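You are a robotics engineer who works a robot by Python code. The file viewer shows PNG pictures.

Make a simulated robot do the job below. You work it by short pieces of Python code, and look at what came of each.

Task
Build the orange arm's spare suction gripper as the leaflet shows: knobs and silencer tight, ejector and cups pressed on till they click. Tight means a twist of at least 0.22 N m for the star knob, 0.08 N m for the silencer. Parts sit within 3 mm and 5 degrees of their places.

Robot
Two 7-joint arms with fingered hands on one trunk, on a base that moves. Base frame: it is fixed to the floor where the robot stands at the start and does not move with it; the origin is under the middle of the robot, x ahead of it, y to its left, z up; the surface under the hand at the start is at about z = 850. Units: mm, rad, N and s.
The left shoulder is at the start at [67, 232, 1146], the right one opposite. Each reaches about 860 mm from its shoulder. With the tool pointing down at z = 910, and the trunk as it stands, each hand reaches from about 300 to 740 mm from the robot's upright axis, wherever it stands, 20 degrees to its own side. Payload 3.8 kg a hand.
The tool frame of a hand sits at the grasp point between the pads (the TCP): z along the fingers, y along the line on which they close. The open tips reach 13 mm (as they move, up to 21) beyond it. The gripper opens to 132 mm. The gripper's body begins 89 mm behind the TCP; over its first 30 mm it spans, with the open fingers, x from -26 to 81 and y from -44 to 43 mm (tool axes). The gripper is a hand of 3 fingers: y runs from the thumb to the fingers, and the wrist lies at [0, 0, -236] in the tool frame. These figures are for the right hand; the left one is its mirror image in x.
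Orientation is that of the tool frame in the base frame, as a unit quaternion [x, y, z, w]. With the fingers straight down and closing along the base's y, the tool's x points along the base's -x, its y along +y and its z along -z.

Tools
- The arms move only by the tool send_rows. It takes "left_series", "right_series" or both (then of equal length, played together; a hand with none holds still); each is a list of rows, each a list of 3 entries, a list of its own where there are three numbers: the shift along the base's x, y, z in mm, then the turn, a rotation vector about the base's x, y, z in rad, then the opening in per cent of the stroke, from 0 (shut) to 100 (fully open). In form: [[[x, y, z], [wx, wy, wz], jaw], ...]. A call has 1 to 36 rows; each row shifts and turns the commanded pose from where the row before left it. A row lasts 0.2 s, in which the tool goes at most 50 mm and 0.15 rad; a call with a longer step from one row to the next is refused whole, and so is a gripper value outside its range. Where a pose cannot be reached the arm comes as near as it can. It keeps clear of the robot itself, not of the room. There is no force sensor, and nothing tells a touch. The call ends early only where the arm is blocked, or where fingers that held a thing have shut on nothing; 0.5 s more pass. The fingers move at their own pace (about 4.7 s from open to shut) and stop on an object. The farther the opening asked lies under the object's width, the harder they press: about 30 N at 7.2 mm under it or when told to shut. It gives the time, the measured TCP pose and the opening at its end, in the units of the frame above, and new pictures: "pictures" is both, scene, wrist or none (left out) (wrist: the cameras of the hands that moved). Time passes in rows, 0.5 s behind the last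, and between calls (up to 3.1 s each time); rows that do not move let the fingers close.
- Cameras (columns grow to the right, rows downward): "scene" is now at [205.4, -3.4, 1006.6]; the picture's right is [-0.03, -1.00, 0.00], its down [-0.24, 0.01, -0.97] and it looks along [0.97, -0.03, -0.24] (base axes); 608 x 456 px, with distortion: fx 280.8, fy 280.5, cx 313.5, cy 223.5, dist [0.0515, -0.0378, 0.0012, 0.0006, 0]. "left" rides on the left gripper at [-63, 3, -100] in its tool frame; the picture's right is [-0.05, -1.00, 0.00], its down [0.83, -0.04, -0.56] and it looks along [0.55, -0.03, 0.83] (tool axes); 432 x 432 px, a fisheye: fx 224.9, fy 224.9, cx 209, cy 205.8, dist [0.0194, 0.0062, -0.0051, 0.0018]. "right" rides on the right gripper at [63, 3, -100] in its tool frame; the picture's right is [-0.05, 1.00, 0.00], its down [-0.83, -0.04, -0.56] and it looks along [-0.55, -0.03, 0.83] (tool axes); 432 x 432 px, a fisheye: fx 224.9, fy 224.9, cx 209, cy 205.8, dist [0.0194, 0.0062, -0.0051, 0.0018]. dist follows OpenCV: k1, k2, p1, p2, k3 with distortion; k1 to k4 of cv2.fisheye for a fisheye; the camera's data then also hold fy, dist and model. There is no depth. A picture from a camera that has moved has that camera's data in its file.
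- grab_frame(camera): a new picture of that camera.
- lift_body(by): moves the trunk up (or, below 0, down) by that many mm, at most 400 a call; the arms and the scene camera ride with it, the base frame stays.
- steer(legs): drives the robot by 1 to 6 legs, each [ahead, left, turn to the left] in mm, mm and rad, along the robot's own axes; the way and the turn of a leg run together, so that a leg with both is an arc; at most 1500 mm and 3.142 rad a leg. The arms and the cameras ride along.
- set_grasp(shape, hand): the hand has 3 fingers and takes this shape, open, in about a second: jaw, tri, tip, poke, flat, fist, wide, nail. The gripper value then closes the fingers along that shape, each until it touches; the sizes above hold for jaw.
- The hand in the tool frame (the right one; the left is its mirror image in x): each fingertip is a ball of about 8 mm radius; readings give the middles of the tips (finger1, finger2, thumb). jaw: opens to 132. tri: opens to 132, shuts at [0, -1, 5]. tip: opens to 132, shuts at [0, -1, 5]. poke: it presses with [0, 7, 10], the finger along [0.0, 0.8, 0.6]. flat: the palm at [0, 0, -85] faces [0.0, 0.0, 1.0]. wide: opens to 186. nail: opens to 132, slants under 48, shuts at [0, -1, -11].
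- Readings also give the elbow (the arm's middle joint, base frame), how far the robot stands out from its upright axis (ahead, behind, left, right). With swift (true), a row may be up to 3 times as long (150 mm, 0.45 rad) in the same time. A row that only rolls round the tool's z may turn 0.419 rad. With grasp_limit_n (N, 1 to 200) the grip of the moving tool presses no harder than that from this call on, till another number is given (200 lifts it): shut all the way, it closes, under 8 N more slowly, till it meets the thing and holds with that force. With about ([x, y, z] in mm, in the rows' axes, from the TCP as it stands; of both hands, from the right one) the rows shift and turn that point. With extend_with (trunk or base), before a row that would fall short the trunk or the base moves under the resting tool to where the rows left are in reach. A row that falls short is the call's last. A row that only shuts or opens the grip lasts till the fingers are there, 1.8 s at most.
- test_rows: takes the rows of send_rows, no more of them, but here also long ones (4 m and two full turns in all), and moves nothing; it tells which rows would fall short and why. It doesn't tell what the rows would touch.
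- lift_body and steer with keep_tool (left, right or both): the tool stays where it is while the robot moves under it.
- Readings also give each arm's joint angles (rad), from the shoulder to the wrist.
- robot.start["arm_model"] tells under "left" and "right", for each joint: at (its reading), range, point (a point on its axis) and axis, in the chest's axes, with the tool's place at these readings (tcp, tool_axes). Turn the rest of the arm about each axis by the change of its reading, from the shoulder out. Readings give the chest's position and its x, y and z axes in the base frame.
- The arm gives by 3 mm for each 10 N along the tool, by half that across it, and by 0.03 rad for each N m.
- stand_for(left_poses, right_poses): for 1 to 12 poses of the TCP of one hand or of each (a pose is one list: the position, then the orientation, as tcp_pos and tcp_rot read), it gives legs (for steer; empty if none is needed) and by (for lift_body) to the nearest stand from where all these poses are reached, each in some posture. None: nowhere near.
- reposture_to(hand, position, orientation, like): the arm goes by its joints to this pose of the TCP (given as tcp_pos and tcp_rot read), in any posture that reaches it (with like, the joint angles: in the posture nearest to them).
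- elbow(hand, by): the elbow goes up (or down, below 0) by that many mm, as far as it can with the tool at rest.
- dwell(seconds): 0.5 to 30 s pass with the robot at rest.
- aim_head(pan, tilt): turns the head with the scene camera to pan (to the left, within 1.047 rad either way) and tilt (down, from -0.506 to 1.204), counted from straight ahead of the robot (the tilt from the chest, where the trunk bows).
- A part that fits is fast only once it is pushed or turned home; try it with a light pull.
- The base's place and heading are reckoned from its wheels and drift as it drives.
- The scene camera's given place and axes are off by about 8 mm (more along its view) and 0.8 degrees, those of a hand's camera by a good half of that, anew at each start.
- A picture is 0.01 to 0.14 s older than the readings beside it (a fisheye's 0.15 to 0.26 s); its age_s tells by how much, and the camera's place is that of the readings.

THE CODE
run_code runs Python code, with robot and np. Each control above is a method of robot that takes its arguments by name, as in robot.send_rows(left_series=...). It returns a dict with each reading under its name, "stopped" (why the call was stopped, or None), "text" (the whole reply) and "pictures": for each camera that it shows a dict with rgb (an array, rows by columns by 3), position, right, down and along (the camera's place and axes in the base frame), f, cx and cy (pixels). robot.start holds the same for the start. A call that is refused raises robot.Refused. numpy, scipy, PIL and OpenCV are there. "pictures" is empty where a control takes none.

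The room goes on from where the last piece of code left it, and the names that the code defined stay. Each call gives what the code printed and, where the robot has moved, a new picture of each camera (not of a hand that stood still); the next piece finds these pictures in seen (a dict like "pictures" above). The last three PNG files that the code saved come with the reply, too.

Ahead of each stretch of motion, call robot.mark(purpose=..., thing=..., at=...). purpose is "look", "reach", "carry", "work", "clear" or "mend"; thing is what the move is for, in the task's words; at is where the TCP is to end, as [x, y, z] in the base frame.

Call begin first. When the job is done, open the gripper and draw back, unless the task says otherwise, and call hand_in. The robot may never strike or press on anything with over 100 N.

Request:
begin()

```text
The code runs in /workdir/runs/start0.
clock: 0.0
left_tcp_pos: [478.4, 137.0, 1165.0]
left_tcp_rot: [-0.001, 1.0, 0.0, 0.001]
left_width: 131.7
left_shape: jaw
left_fingertips: [[-12.1, 74.1, 4.4], [11.6, 74.3, 5.4], [-0.5, -75.3, 4.1]]
left_joint angles: [2.627, 1.056, -1.756, 1.503, -0.897, 1.682, -0.641]
left_elbow: [283.6, 358.2, 1351.3]
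right_tcp_pos: [409.4, -311.8, 1149.2]
right_tcp_rot: [0.001, 1.0, -0.001, 0.001]
right_width: 132.0
right_shape: jaw
right_fingertips: [[12.6, 73.5, 4.4], [-11.6, 73.6, 4.9], [0.3, -75.2, 3.9]]
right_joint angles: [-0.255, 2.288, 1.079, 1.665, 2.215, -1.772, -0.902]
right_elbow: [169.1, -471.9, 1306.6]
trunk travel left (down, up): [-420.0, 62.0]
robot x, y, heading: [3.1, 0.3, -0.001]
stands out: [566.0, 280.0, 434.0, 549.0]
chest position: [25.5, 0.4, 1123.2]
chest axes: [[0.9342, 0.0, -0.3566], [0.0, 1.0, 0.0], [0.3566, 0.0, 0.9342]]
head pan, tilt: [-0.033, 0.239]
at 0 s; pictures: scene, right, left
```

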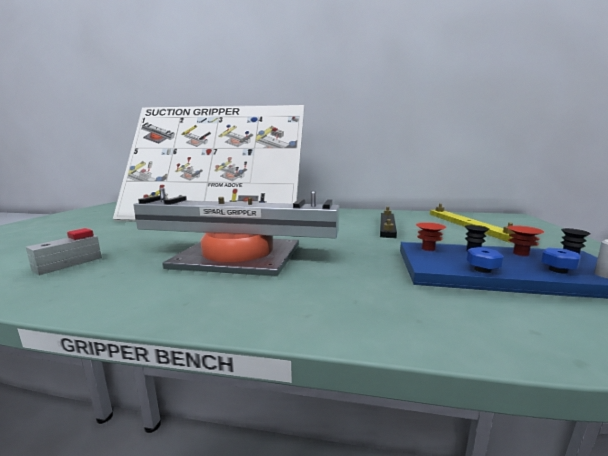

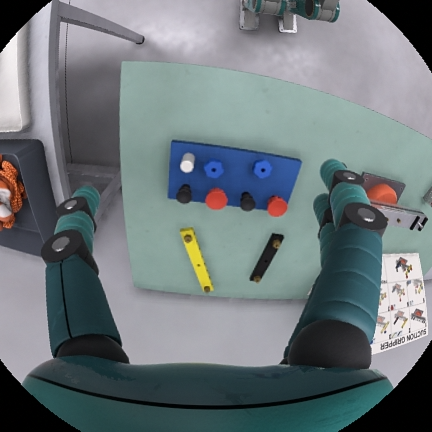

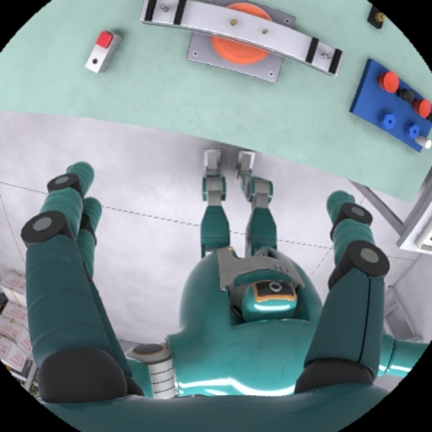

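```python
import numpy as np, cv2, os
from PIL import Image
print(os.getcwd())
print(robot.start.keys())
for k,v in robot.start.items():
    if k not in('pictures','text'): print(k, v)
P=robot.start['pictures']
for k,v in P.items():
    print(k,{a:(b if a!='rgb' else b.shape) for a,b in v.items()})
def crop(p,box,s,name):
    im=Image.fromarray(p['rgb'] if isinstance(p,dict) else p).crop(box)
    im=im.resize((int(im.width*s),int(im.height*s)),Image.LANCZOS); im.save(name)
crop(P['scene'],(105,95,345,280),5,'a.png')
crop(P['scene'],(370,190,608,310),5,'b.png')
```

```text
/workdir/runs/start0
dict_keys(['stopped', 'text', 'clock', 'left_tcp_pos', 'left_tcp_rot', 'left_width', 'left_shape', 'left_fingertips', 'left_joint angles', 'left_elbow', 'right_tcp_pos', 'right_tcp_rot', 'right_width', 'right_shape', 'right_fingertips', 'right_joint angles', 'right_elbow', 'trunk travel left (down, up)', 'robot x, y, heading', 'stands out', 'chest position', 'chest axes', 'head pan, tilt', 'pictures', 'arm_model'])
stopped None
clock 0.0
left_tcp_pos [478.4, 137.0, 1165.0]
left_tcp_rot [-0.001, 1.0, 0.0, 0.001]
left_width 131.7
left_shape jaw
left_fingertips [[-12.1, 74.1, 4.4], [11.6, 74.3, 5.4], [-0.5, -75.3, 4.1]]
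left_joint angles [2.627, 1.056, -1.756, 1.503, -0.897, 1.682, -0.641]
left_elbow [283.6, 358.2, 1351.3]
right_tcp_pos [409.4, -311.8, 1149.2]
right_tcp_rot [0.001, 1.0, -0.001, 0.001]
right_width 132.0
right_shape jaw
right_fingertips [[12.6, 73.5, 4.4], [-11.6, 73.6, 4.9], [0.3, -75.2, 3.9]]
right_joint angles [-0.255, 2.288, 1.079, 1.665, 2.215, -1.772, -0.902]
right_elbow [169.1, -471.9, 1306.6]
trunk travel left (down, up) [-420.0, 62.0]
robot x, y, heading [3.1, 0.3, -0.001]
stands out [566.0, 280.0, 434.0, 549.0]
chest position [25.5, 0.4, 1123.2]
chest axes [[0.9342, 0.0, -0.3566], [0.0, 1.0, 0.0], [0.3566, 0.0, 0.9342]]
head pan, tilt [-0.033, 0.239]
arm_model {'left': {'at': [2.62602, 1.05645, -1.7551, 1.5022, -0.89762, 1.68302, -0.64123], 'range': [[-1.15192, 2.96706], [-0.40143, 2.56563], [-2.56563, 2.56563], [0.03491, 2.51327], [-2.86234, 2.86234], [-2.00713, 2.00713], [-3.00197, 3.00197]], 'point': [[20.0, 173.9, 0.0], [30.1, 231.6, 36.4], [64.7, 277.0, 114.5], [160.2, 358.2, 304.5], [218.9, 297.9, 358.1], [323.2, 136.9, 422.4], [342.9, 136.9, 371.1]], 'axis': [[0.0, -0.9553, -0.2955], [-0.87, -0.1457, 0.471], [-0.3586, -0.4687, -0.8073], [0.7933, 0.3029, -0.5282], [-0.5155, 0.7957, -0.318], [0.7479, 0.5989, 0.2863], [-0.3579, 0.0005, 0.9338]], 'slides': [False, False, False, False, False, False, False], 'tcp': [407.8, 136.8, 201.7], 'tool_axes': [[-0.9338, -0.001, -0.3579], [-0.0007, 1.0, -0.0008], [0.3579, -0.0005, -0.9338]]}, 'right': {'at': [-0.25429, 2.28882, 1.07809, 1.66504, 2.21447, -1.77203, -0.90303], 'range': [[-1.15192, 2.96706], [-0.40143, 2.56563], [-2.56563, 2.56563], [0.03491, 2.51327], [-2.86234, 2.86234], [-2.00713, 2.00713], [-3.00197, 3.00197]], 'point': [[20.0, -173.9, 0.0], [14.9, -242.7, 0.6], [24.8, -315.9, 63.0], [67.3, -470.9, 224.2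], [133.9, -434.0, 288.7], [265.0, -311.5, 382.2], [284.6, -311.4, 330.9]], 'axis': [[0.0, -0.9553, 0.2955], [-0.9678, 0.0743, 0.2403], [0.1021, -0.757, 0.6454], [-0.744, 0.3725, 0.5547], [0.6478, 0.6057, 0.4621], [0.5776, -0.786, 0.2205], [0.3572, 0.0004, -0.934]], 'slides': [False, False, False, False, False, False, False], 'tcp': [349.4, -311.4, 161.5], 'tool_axes': [[-0.934, 0.0014, -0.3572], [0.0011, 1.0, 0.0009], [0.3572, 0.0004, -0.934]]}}
scene {'position': array([ 205.4,   -3.4, 1006.6]), 'right': array([-0.0329, -0.9995,  0.    ]), 'down': array([-0.2364,  0.0078, -0.9716]), 'along': array([ 0.9711, -0.032 , -0.2365]), 'f': 280.8, 'cx': 313.5, 'cy': 223.5, 'fy': 280.5, 'dist': array([ 0.0515, -0.0378,  0.0012,  0.0006,  0.    ]), 'model': 'radial', 'age_s': 0.103, 'rgb': (456, 608, 3)}
right {'position': array([ 347.1, -308. , 1249.7]), 'right': array([0.0518, 0.9987, 0.0012]), 'down': array([ 0.8298, -0.0437,  0.5563]), 'along': array([ 0.5556, -0.0278, -0.831 ]), 'f': 224.9, 'cx': 209.0, 'cy': 205.8, 'fy': 224.9, 'dist': array([ 0.0194,  0.0062, -0.0051,  0.0018]), 'model': 'fisheye', 'age_s': 0.199, 'rgb': (432, 432, 3)}
left {'position': array([ 541.7,  140.5, 1263.8]), 'right': array([ 0.0527, -0.9986,  0.0014]), 'down': array([-0.8307, -0.0431,  0.555 ]), 'along': array([-0.5541, -0.0305, -0.8319]), 'f': 224.9, 'cx': 209.0, 'cy': 205.8, 'fy': 224.9, 'dist': array([ 0.0194,  0.0062, -0.0051,  0.0018]), 'model': 'fisheye', 'age_s': 0.209, 'rgb': (432, 432, 3)}
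at 0 s; pictures: a.png, b.png
```

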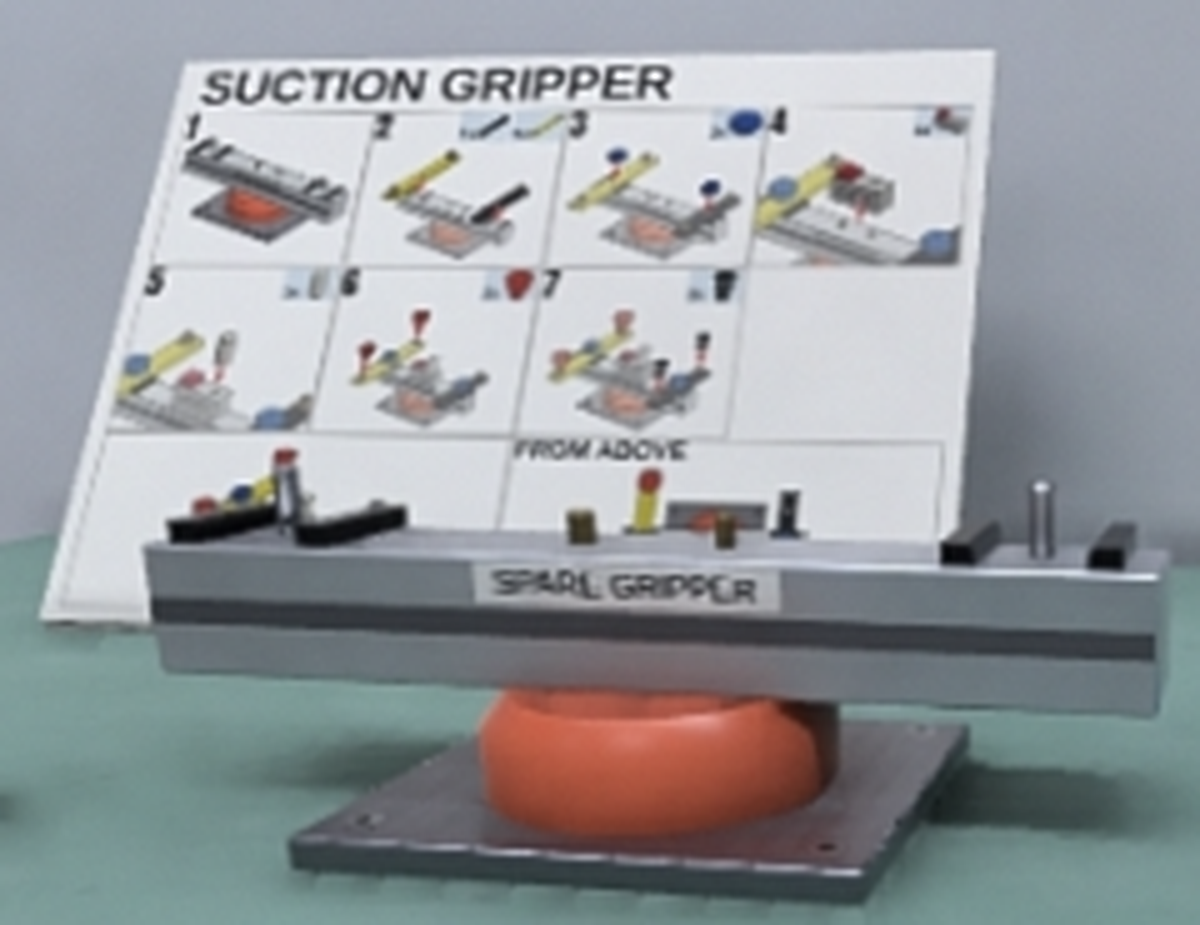

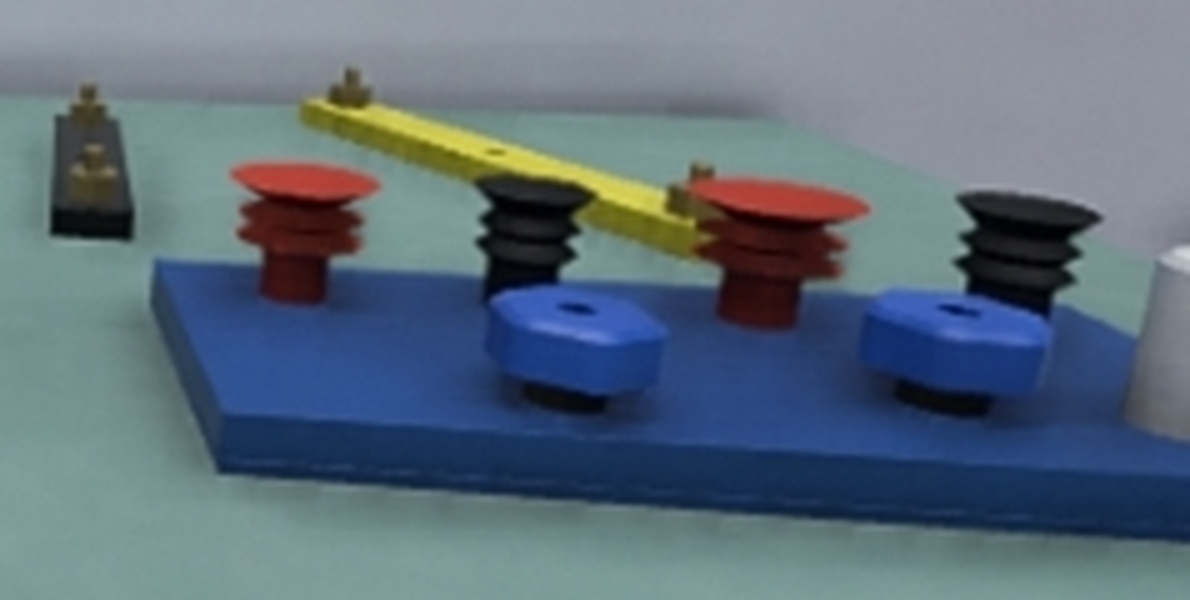

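```python
from scipy.spatial.transform import Rotation as Rot
def K(p): return np.array([[p['f'],0,p['cx']],[0,p.get('fy',p['f']),p['cy']],[0,0,1.]])
def Rc(p): return np.array([p['right'],p['down'],p['along']],float)
def proj(p,X):
    X=np.atleast_2d(np.array(X,float)); c=(X-p['position'])@Rc(p).T
    d=np.array(p['dist'],float)
    if p['model']=='fisheye':
        r=np.hypot(c[:,0],c[:,1]); th=np.arctan2(r,c[:,2])
        td=th*(1+d[0]*th**2+d[1]*th**4+d[2]*th**6+d[3]*th**8)
        s=td/np.maximum(r,1e-9)
        x=c[:,0]*s;y=c[:,1]*s
    else:
        x0=c[:,0]/c[:,2];y0=c[:,1]/c[:,2];r2=x0**2+y0**2
        k=1+d[0]*r2+d[1]*r2**2+d[4]*r2**3
        x=x0*k+2*d[2]*x0*y0+d[3]*(r2+2*x0**2); y=y0*k+d[2]*(r2+2*y0**2)+2*d[3]*x0*y0
    return np.stack([p['f']*x+p['cx'],p['fy']*y+p['cy']],1)
def ray(p,uv):
    uv=np.array(uv,float).reshape(-1,1,2); d=np.array(p['dist'],float)
    if p['model']=='fisheye':
        x=(uv[:,0,0]-p['cx'])/p['f'];y=(uv[:,0,1]-p['cy'])/p['fy'];td=np.hypot(x,y);th=td.copy()
        for i in range(20): th=td/(1+d[0]*th**2+d[1]*th**4+d[2]*th**6+d[3]*th**8)
        s=np.sin(th)/np.maximum(td,1e-9); v=np.stack([x*s,y*s,np.cos(th)],1)
    else:
        n=cv2.undistortPoints(uv,K(p),d).reshape(-1,2); v=np.c_[n,np.ones(len(n))]; v/=np.linalg.norm(v,axis=1)[:,None]
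    return v@Rc(p)
def onz(p,uv,z):
    r=ray(p,uv); t=(z-p['position'][2])/r[:,2]; return np.squeeze(p['position']+r*t[:,None])
def tri(obs):
    A=np.zeros((3,3));b=np.zeros(3)
    for p,uv in obs:
        r=ray(p,uv)[0];M=np.eye(3)-np.outer(r,r);A+=M;b+=M@p['position']
    X=np.linalg.solve(A,b)
    return X,[np.round(proj(p,X)[0]-uv,1) for p,uv in obs]
from PIL import ImageDraw
def cropg(p,box,s,name,step=10,pts=None):
    a=p['rgb'] if isinstance(p,dict) else p
    im=Image.fromarray(np.clip(a,0,255).astype(np.uint8)).crop(box)
    im=im.resize((int(im.width*s),int(im.height*s)),Image.BICUBIC); d=ImageDraw.Draw(im)
    for u in range((box[0]//step+1)*step,box[2],step):
        x=(u+.5-box[0])*s; d.line([x,0,x,8],fill=(255,255,0)); d.text((x+2,8),str(u),fill=(255,255,0))
        for v in range((box[1]//step+1)*step,box[3],step):
            y=(v+.5-box[1])*s; d.rectangle([x-.5,y-.5,x+.5,y+.5],fill=(255,0,255))
    for v in range((box[1]//step+1)*step,box[3],step):
        y=(v+.5-box[1])*s; d.line([0,y,8,y],fill=(255,255,0)); d.text((10,y-5),str(v),fill=(255,255,0))
    if pts is not None:
        for u,v in pts:
            x=(u+.5-box[0])*s;y=(v+.5-box[1])*s; d.ellipse([x-2,y-2,x+2,y+2],outline=(0,255,0))
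    im.save(name); return im
def ortho(p,z,xr,yr,s,name=None,step=20):
    # top view: up=+x, left=+y
    xs=np.arange(xr[1],xr[0],-1/s); ys=np.arange(yr[1],yr[0],-1/s)
    Y,X=np.meshgrid(ys,xs); uv=proj(p,np.c_[X.ravel(),Y.ravel(),np.full(X.size,z)]).astype(np.float32)
    o=cv2.remap(p['rgb'],uv[:,0].reshape(X.shape),uv[:,1].reshape(X.shape),cv2.INTER_CUBIC)
    im=Image.fromarray(np.clip(o,0,255).astype(np.uint8));d=ImageDraw.Draw(im)
    for x in range(int(np.ceil(xr[0]/step))*step,int(xr[1]),step):
        d.text((2,(xr[1]-x)*s-5),str(x),fill=(255,255,0))
        for y in range(int(np.ceil(yr[0]/step))*step,int(yr[1]),step):
            a,b=(yr[1]-y)*s,(xr[1]-x)*s; d.rectangle([a-.5,b-.5,a+.5,b+.5],fill=(255,0,255))
    for y in range(int(np.ceil(yr[0]/step))*step,int(yr[1]),step): d.text(((yr[1]-y)*s-8,2),str(y),fill=(255,255,0))
    if name: im.save(name)
    return im
def grab(cam,n=1):
    ps=[robot.grab_frame(camera=cam)['pictures'][cam] for i in range(n)]
    p=dict(ps[-1]); p['rgb']=np.mean([q['rgb'] for q in ps],0).round().astype(np.uint8); return p
r=robot.grab_frame(camera='right'); print(r.keys(), r['text'])
cropg(P['right'],(150,120,320,310),6,'a.png')
cropg(P['left'],(70,0,350,100),5,'b.png')
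im=Image.fromarray(P['right']['rgb']).crop((350,160,432,370)).rotate(180).resize((82*6,210*6),Image.BICUBIC); im.save('c.png')
```

```text
dict_keys(['stopped', 'text', 'taken', 'pictures']) taken
at 0 s; pictures: a.png, b.png, c.png
```

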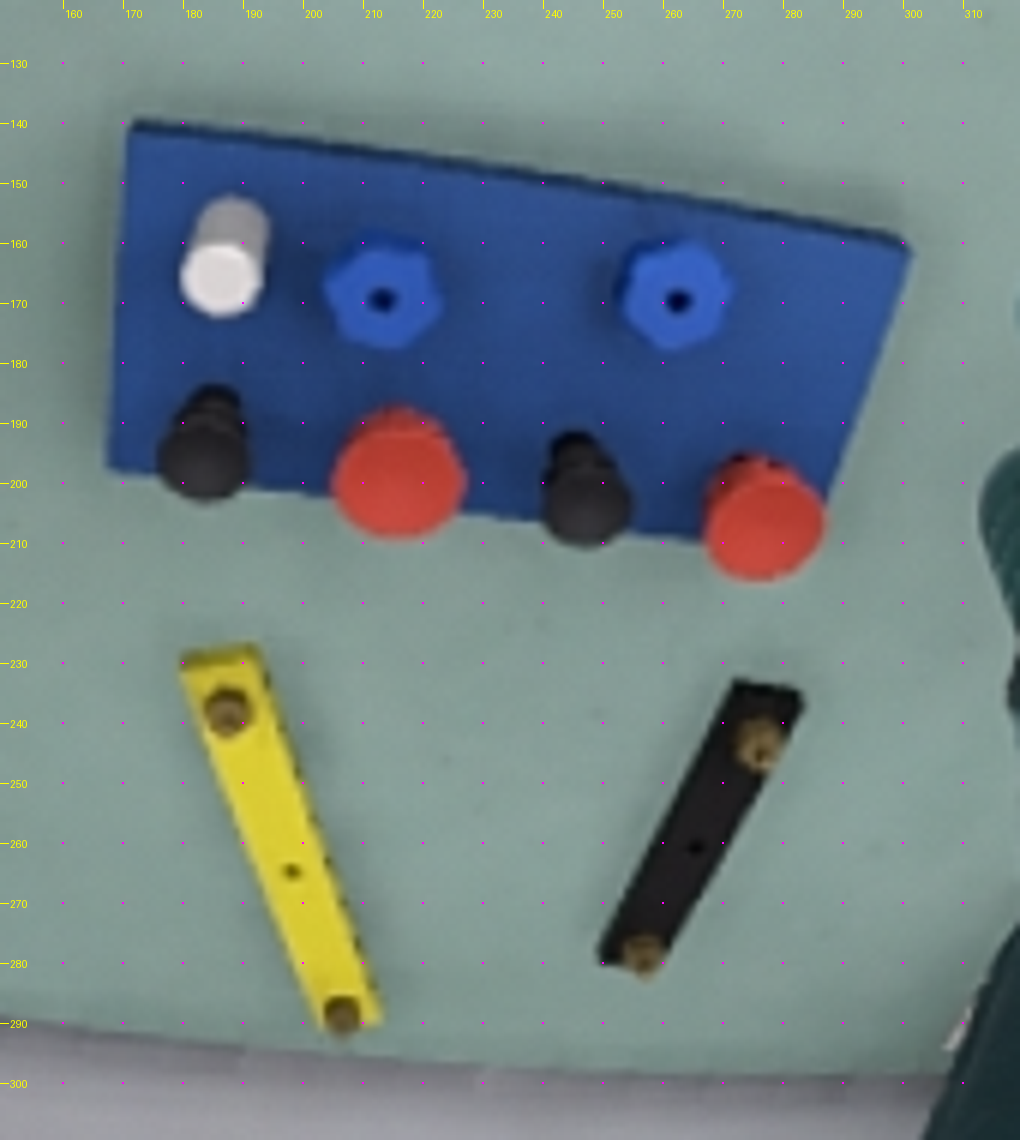

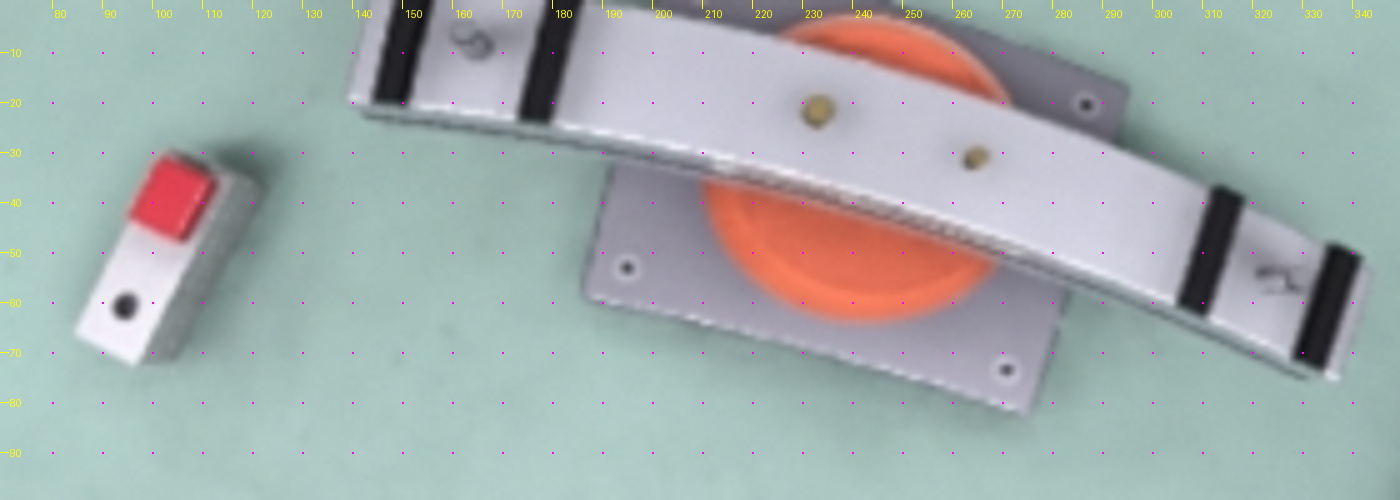

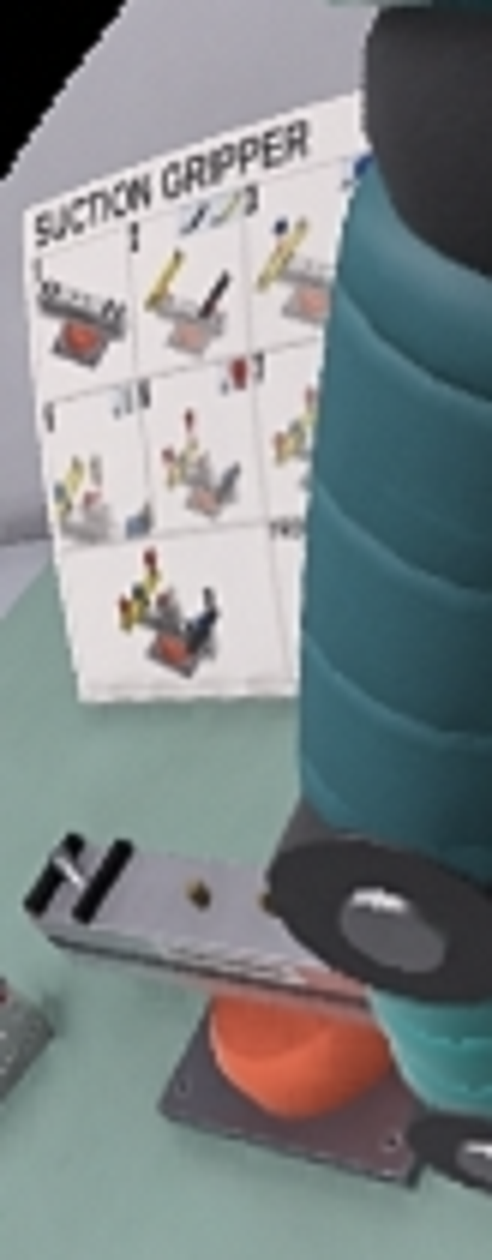

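```python
S0=grab('scene',6);R0=grab('right',6);L0=grab('left',6)
cropg(S0,(20,170,350,290),4.5,'a.png')
cropg(S0,(370,190,608,310),6,'b.png')
ortho(R0,860,(380,860),(-480,-60),2.5,'c.png')
```

```text
at 0 s; pictures: a.png, b.png, c.png
```

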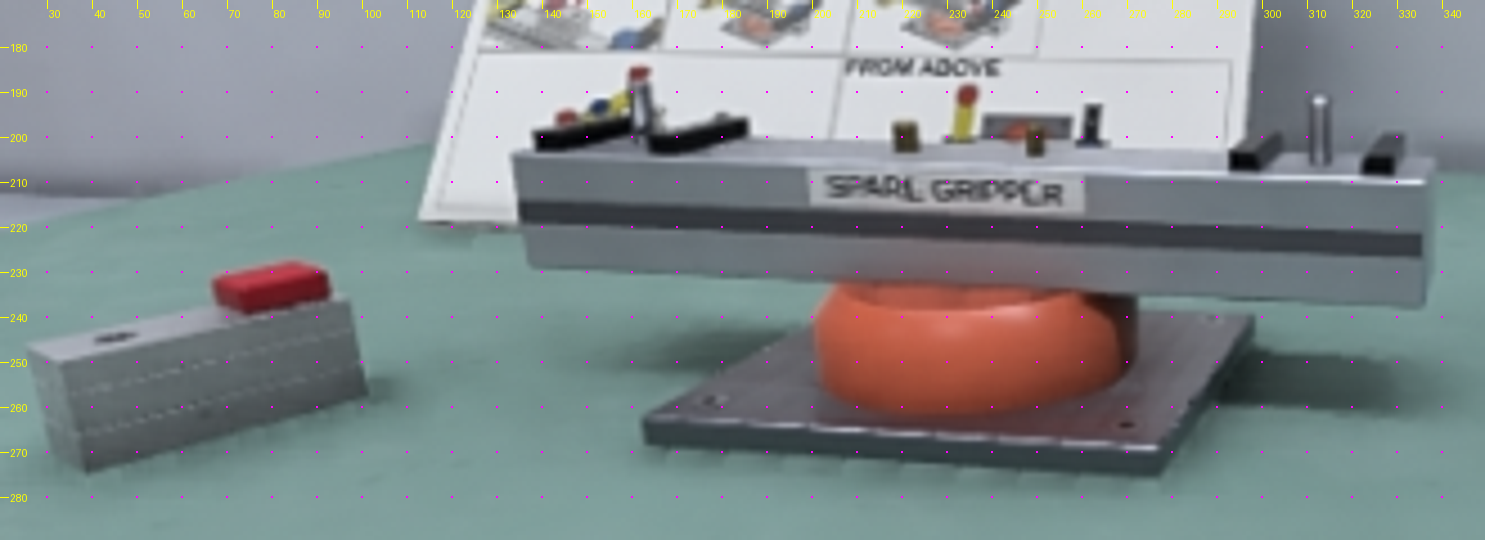

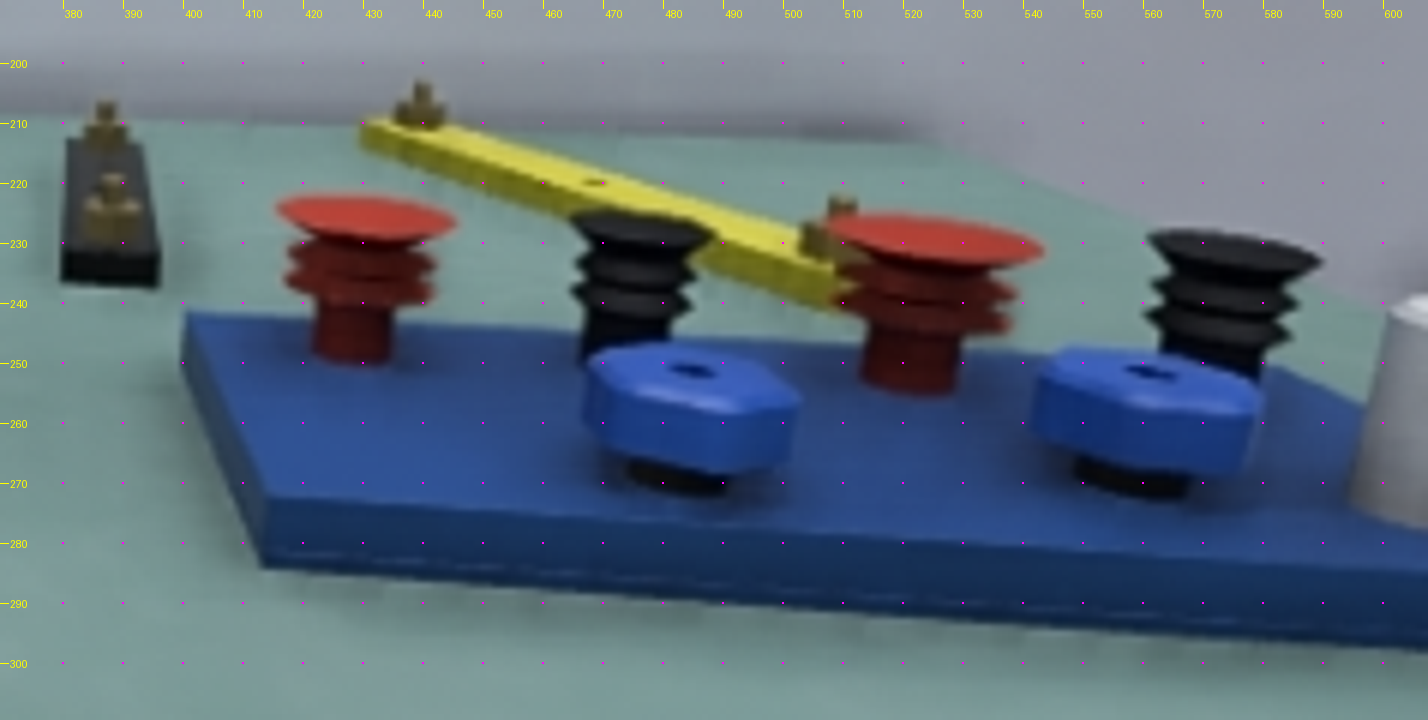

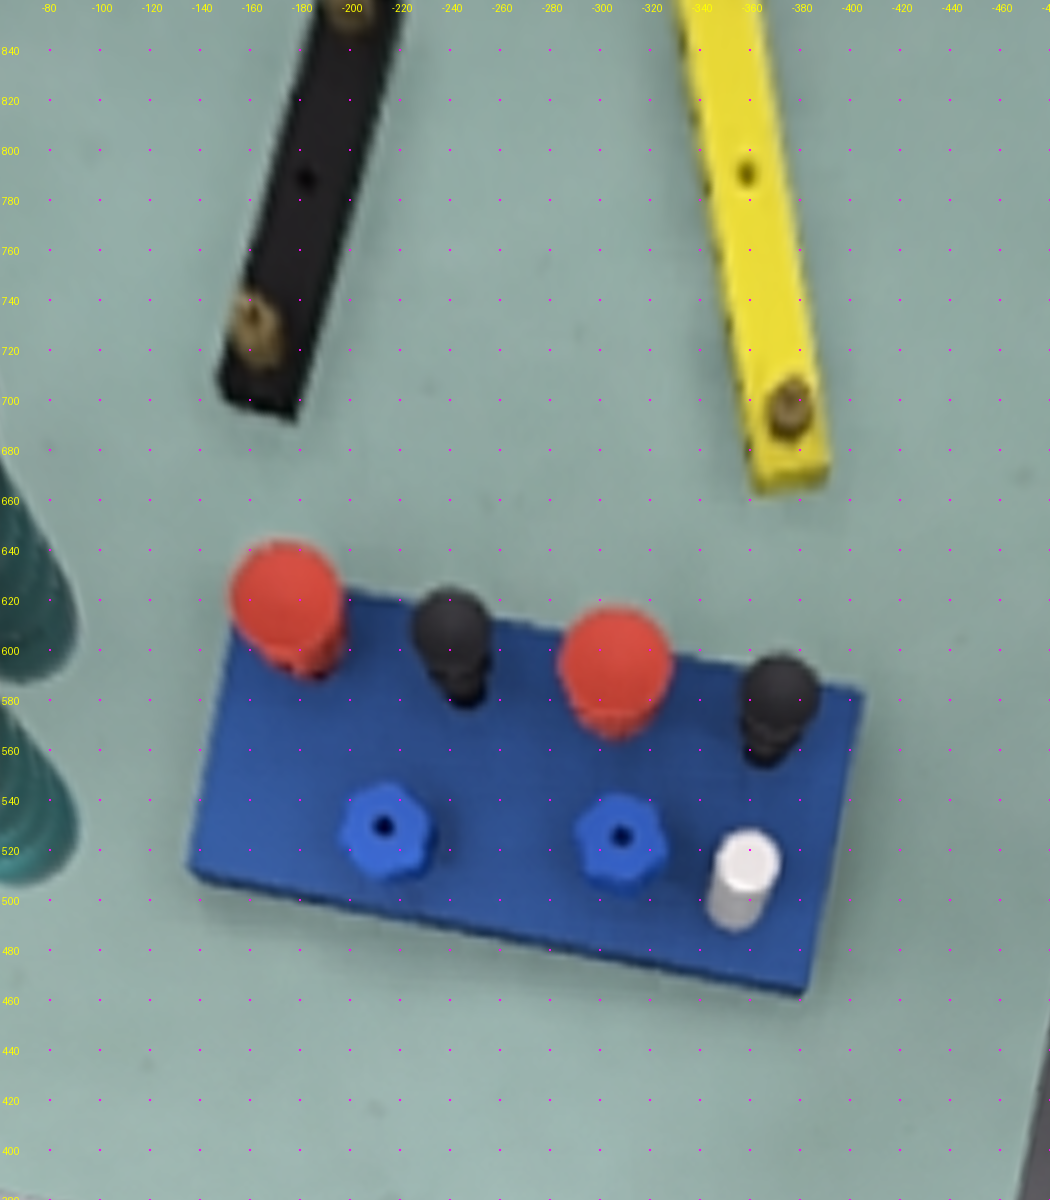

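```python
np.set_printoptions(precision=3,suppress=True,linewidth=160)
F={
'knob1':[(S0,(484.5,251.2)),(R0,(262.6,169.6))],
'knob2':[(S0,(561,251.4)),(R0,(213.2,169.5))],
'red1':[(S0,(430.5,225.4)),(R0,(277,207.3))],
'red2':[(S0,(525,229.4)),(R0,(216,200))],
'blk1':[(S0,(476,227)),(R0,(247.3,204))],
'blk2':[(S0,(575,231.2)),(R0,(183.5,196))],
'yhole':[(S0,(468.5,219.8)),(R0,(198.1,264.7))],
'ynip_far':[(S0,(439.8,203.2)),(R0,(206.5,290))],
'ynip_near':[(S0,(510,222.5)),(R0,(187,239.5))],
'trayNL':[(S0,(414,271.7)),(R0,(301.5,161))],
'pegL':[(S0,(220.7,197)),(L0,(233.3,21.3))],
'pegR':[(S0,(249.5,197.6)),(L0,(265.3,30.7))],
'studR':[(S0,(312.7,191)),(L0,(327.5,55.3))],
'studL':[(S0,(161.5,188)),(L0,(162.5,7))],
'ejhole':[(S0,(45,244.4)),(L0,(94.5,60.7))],
'plateNL':[(S0,(177.5,258.3)),(L0,(195,53))],
'plateNR':[(S0,(270,263.8)),(L0,(270.7,73.5))],
'plateFR':[(S0,(288.5,240.2)),(L0,(286.7,20.3))],
'beamNL':[(S0,(133.3,203.6)),(L0,(139,19.7))],
'beamNR':[(S0,(335.8,209.7)),(L0,(337,75.3))],
}
for k,o in F.items(): print(k,*tri(o))
ortho(L0,935,(440,640),(-60,420),3,'a.png')
ortho(R0,860,(640,940),(-420,-120),4,'b.png')
# leaflet rectified
src=np.float32([[141.5,107],[303.5,104.5],[295,222],[112.5,218]]);dst=np.float32([[0,0],[1400,0],[1400,1000],[0,1000]])
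Image.fromarray(cv2.warpPerspective(S0['rgb'],cv2.getPerspectiveTransform(src,dst),(1400,1000),flags=cv2.INTER_LANCZOS4)).save('c.png')
```

```text
knob1 [ 516.626 -218.763  893.334] [array([3. , 1.9]), array([1.4, 1.5])]
knob2 [ 512.518 -306.749  894.306] [array([3.2, 1.5]), array([1.2, 1.4])]
red1 [ 590.926 -186.643  905.78 ] [array([2.5, 1.9]), array([1.6, 1.5])]
red2 [ 567.913 -304.063  906.126] [array([2.6, 1.4]), array([1.2, 1.4])]
blk1 [ 580.321 -245.531  905.985] [array([2.8, 1.8]), array([1.6, 1.6])]
blk2 [ 555.851 -362.228  906.755] [array([2.8, 1.2]), array([1.2, 1.3])]
yhole [ 783.547 -355.558  869.225] [array([1.5, 1. ]), array([1., 1.])]
ynip_far [ 874.016 -337.328  888.125] [array([2.2, 1.6]), array([1.6, 1.5])]
ynip_near [ 680.663 -369.571  887.081] [array([3.1, 1.7]), array([1.7, 1.7])]
trayNL [ 510.977 -135.406  869.735] [array([3.1, 2.5]), array([1.6, 1.5])]
pegL [614.18 114.94 947.95] [array([ 1.5, -0.3]), array([-1.6,  0.4])]
pegR [606.763  72.608 948.214] [array([ 1.4, -0.4]), array([-1.6,  0.2])]
studR [589.867 -15.829 959.289] [array([ 0.6, -0.3]), array([-0.7, -0.1])]
studL [629.072 203.655 958.918] [array([1.3, 0. ]), array([-1.2,  0.6])]
ejhole [568.585 330.212 893.202] [array([1.7, 0.2]), array([-0.8,  0.7])]
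plateNL [573.204 166.281 870.35 ] [array([ 1.9, -0.2]), array([-1.3,  0.5])]
plateNR [549.998  39.433 869.994] [array([ 1.8, -0.6]), array([-1.4,  0.1])]
plateFR [648.386  21.195 871.517] [array([ 1.2, -0.4]), array([-1.2,  0. ])]
beamNL [618.447 240.088 937.641] [array([1.7, 0.1]), array([-1.3,  0.8])]
beamNR [567.004 -46.465 938.002] [array([ 1.4, -0.8]), array([-1.4, -0.3])]
at 0 s; pictures: a.png, b.png, c.png
```

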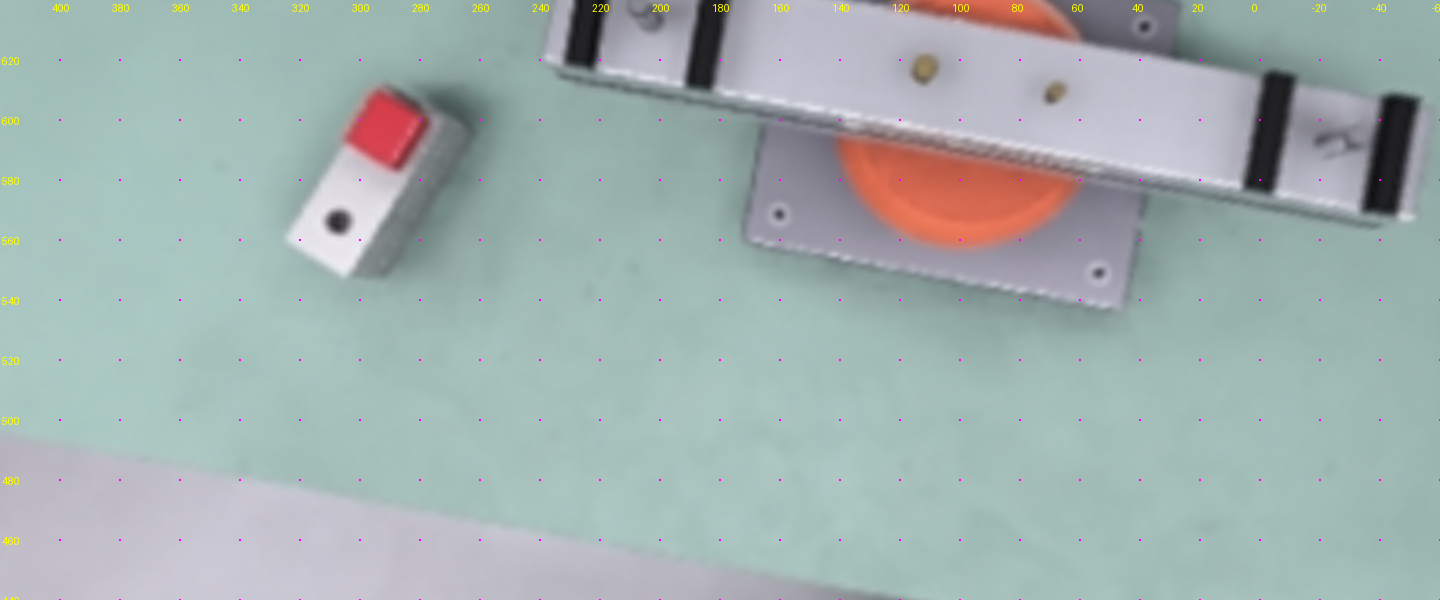

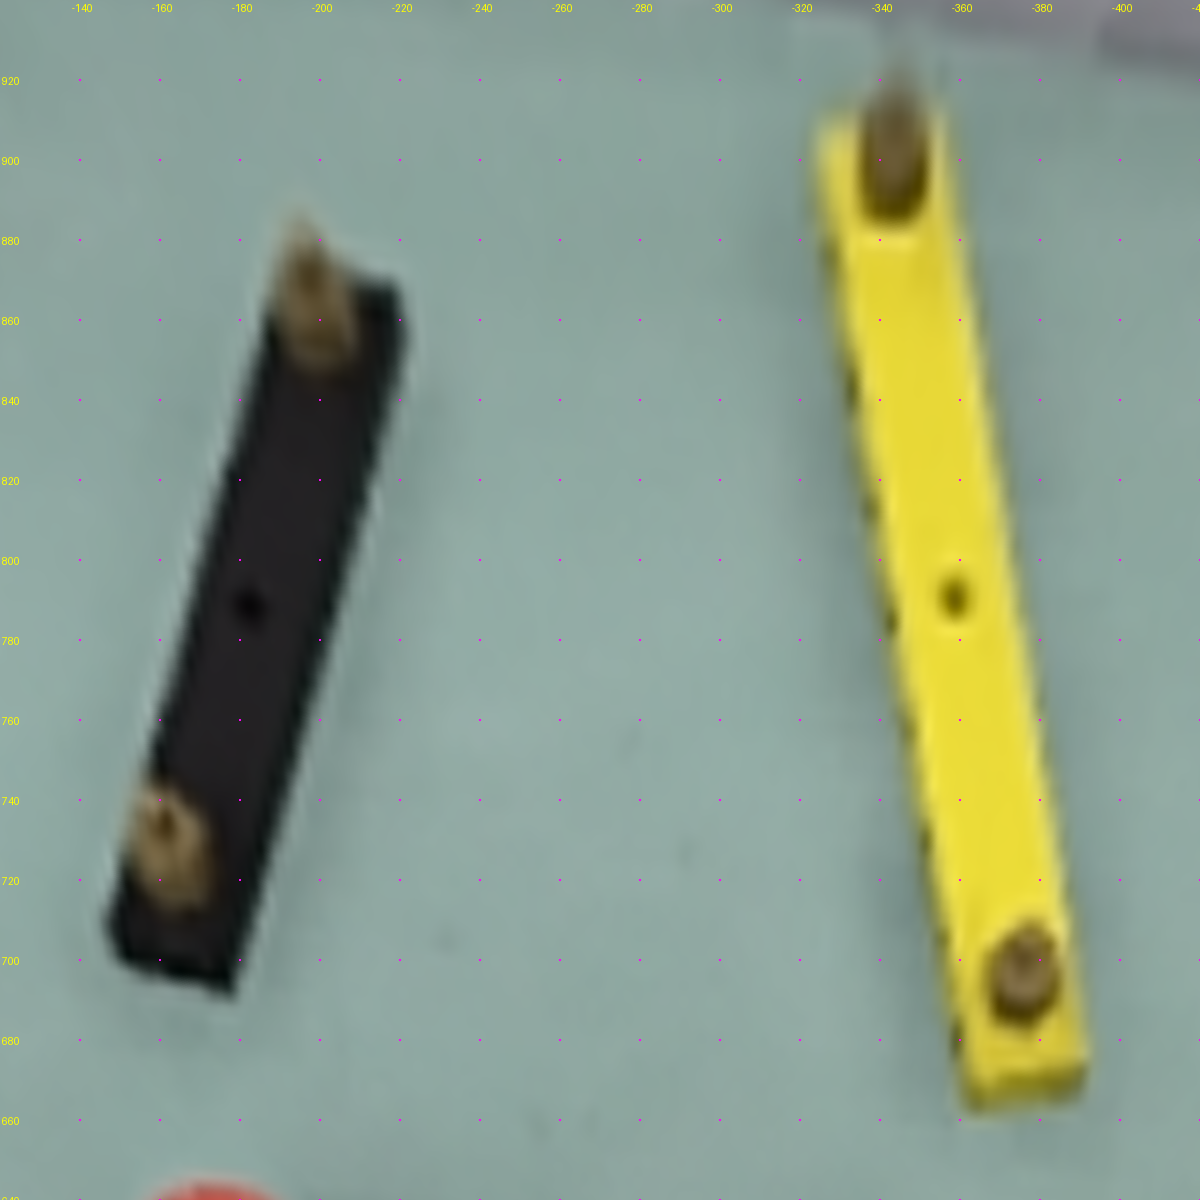

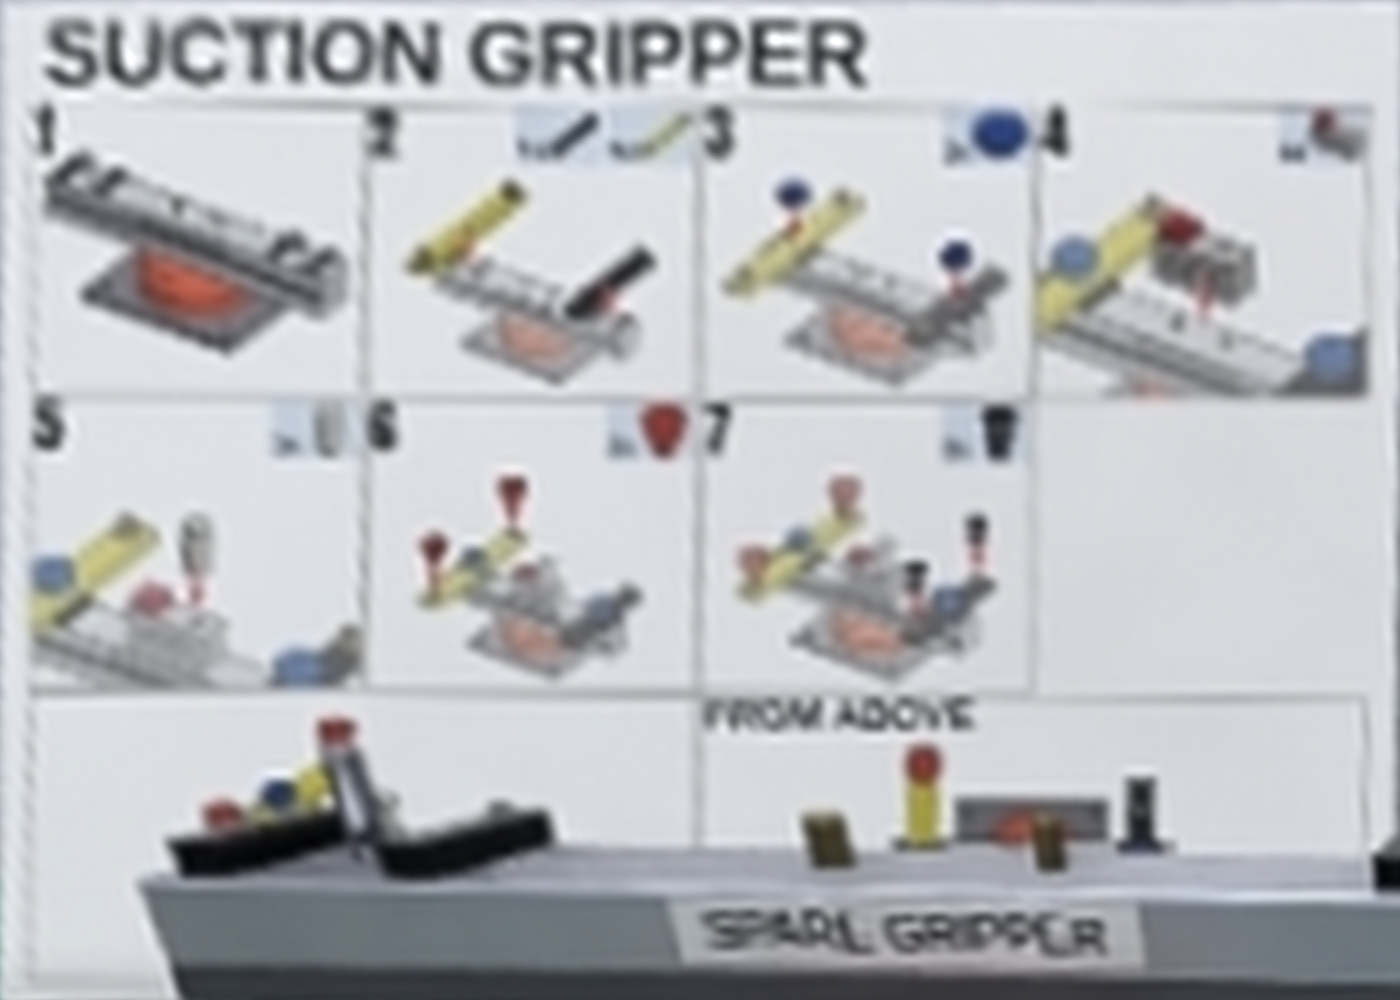

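```python
def Rdown(yaw):  # tool down; yaw=0: tool x=-X, y=+Y
    return Rot.from_euler('z',yaw)*Rot.from_quat([0,1,0,0])
def pose(p,yaw): return [float(a) for a in p]+[float(a) for a in Rdown(yaw).as_quat()]
d2r=np.pi/180
rp=[pose([826,-350,870],8.5*d2r),pose([824,-195,870],-14*d2r),pose([670,197,950],-10*d2r),pose([670,197,1020],-10*d2r),pose([631,-23,950],-10*d2r),
    pose([516,-219,890],0),pose([495,-355,900],0),pose([727,186,1020],0),pose([531,221,970],0),pose([590,-187,890],0)]
lp=[pose([580,315,885],-30*d2r),pose([610,94,970],80*d2r)]
print(robot.stand_for(right_poses=rp)['text'])
print(robot.stand_for(right_poses=rp,left_poses=lp)['text'])
rp2=[pose([785,-357,870],8.5*d2r),pose([783,-185,870],-14*d2r)]+rp[2:]
print(robot.stand_for(right_poses=rp2,left_poses=lp)['text'])
print('edge',onz(S0,[(0,322),(150,343),(300,361),(450,378),(607,393)],857))
print('edge R',onz(R0,[(122,61),(200,66),(300,86),(400,120),(134,288),(250,298)],857))
print('edge L',onz(L0,[(0,111),(100,120),(200,135),(300,160),(420,200)],857))
AM=robot.start['arm_model']
def fk(hand,q,full=False):
    m=AM[hand];R=np.eye(3);t=np.zeros(3);pts=[];axs=[]
    for i in range(7):
        p=np.array(m['point'][i]);a=np.array(m['axis'][i]);a=a/np.linalg.norm(a)
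        pts.append(R@p+t);axs.append(R@a)
        Ri=Rot.from_rotvec(a*(q[i]-m['at'][i])).as_matrix()
        t=R@(p-Ri@p)+t;R=R@Ri
    T=np.array(m['tool_axes']).T
    if full: return R@np.array(m['tcp'])+t,R@T,np.array(pts),np.array(axs)
    return R@np.array(m['tcp'])+t,R@T
cp=np.array(robot.start['chest position']);cR=np.array(robot.start['chest axes']).T
for h in('left','right'):
    p,R=fk(h,robot.start[h+'_joint angles']);print(cp+cR@p,Rot.from_matrix(cR@R).as_quat())
```

```text
legs: [[225.0, 150.0, 0.0], [0.0, 0.0, 0.524]]
by: -100.0
legs: [[225.0, 150.0, 0.0], [0.0, 0.0, 0.262]]
by: -100.0
legs: [[300.0, 225.0, 0.0]]
by: 0.0
edge [[ 445.504  279.125  857.   ]
 [ 412.686  123.153  857.   ]
 [ 386.92     0.712  857.   ]
 [ 368.029 -102.538  857.   ]
 [ 349.598 -198.501  857.   ]]
edge R [[ 309.55  -451.978  857.   ]
 [ 335.778 -321.587  857.   ]
 [ 368.574 -150.793  857.   ]
 [ 408.424  102.877  857.   ]
 [ 903.454 -569.036  857.   ]
 [ 968.379 -209.351  857.   ]]
edge L [[ 508.806  622.012  857.   ]
 [ 457.372  344.705  857.   ]
 [ 426.7    150.459  857.   ]
 [ 392.001  -53.129  857.   ]
 [ 324.132 -502.307  857.   ]]
[ 478.212  136.845 1166.191] [-0.     1.    -0.     0.001]
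[ 409.413 -310.985 1149.458] [0.001 1.    0.001 0.   ]
at 0 s; pictures: scene
```

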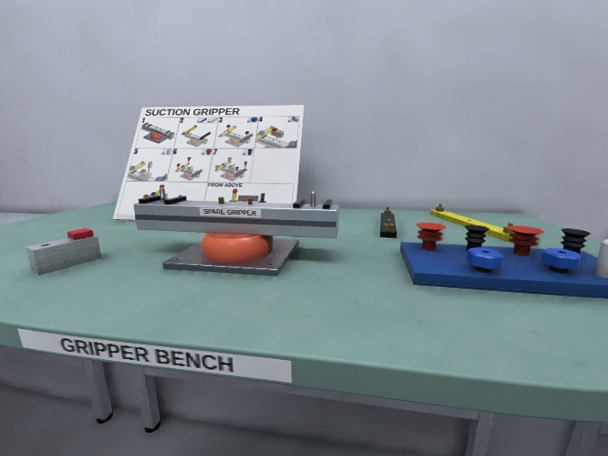

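```python
ST=dict(robot.start)
def cur(h): return np.array(ST[h+'_tcp_pos'],float),Rot.from_quat(ST[h+'_tcp_rot'])
def test_path(h,wps,stand=(0,0,0),p0=None):
    p,R=cur(h);rows=[];yaw0=(R*Rdown(0).inv()).as_rotvec()[2]
    Rz=Rot.from_euler('z',-stand[2])
    for X,yaw in wps:
        q=Rz.apply(np.array(X,float)-[stand[0],stand[1],0]);y=yaw*d2r-stand[2]
        rows.append([(q-p).tolist(),[0,0,float(y-yaw0)],100]);p=q;yaw0=y
    return robot.test_rows(**{h+'_series':rows})
W=[([826,-350,1000],8.5),([826,-350,868],8.5),([826,-350,1000],8.5),([673,197,1000],-10),([673,197,945],-10),([673,197,1000],-10),([824,-195,1000],-14),([824,-195,868],-14),([824,-195,1000],-14),([634,-24,945],-10),
 ([516,-219,1000],90),([516,-219,885],90),([516,-219,1000],90),([629,204,1000],110),([629,204,965],110),([629,204,965],-30),([629,204,965],-190),([629,204,1020],-30),([495,-355,1020],60),([495,-355,900],60),([495,-355,1040],60),([610,74,1000],100),([610,74,1000],-50),([610,74,1000],-200),
 ([590,-187,1050],-40),([590,-187,890],0),([590,-187,1050],0),([727,186,1050],0),([727,186,975],0),([727,186,1050],0),([531,221,1050],0),([531,221,975],0),([520,-4,1050],0),([520,-4,975],0)]
for st in [(180,40,0),(190,80,0),(200,100,0),(180,80,0.17),(190,100,0.17),(170,60,.26)]:
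    r=test_path('right',W,st);print(st,r['text'],'\n')
```

```text
Traceback (most recent call last):
  File "code6", line 15, in <module>
    r=test_path('right',W,st);print(st,r['text'],'\n')
  File "code6", line 10, in test_path
    return robot.test_rows(**{h+'_series':rows})
           ~~~~~~~~~~~~~~~^^^^^^^^^^^^^^^^^^^^^^
Refused: row 21 goes too far
at 0 s; pictures: scene
```

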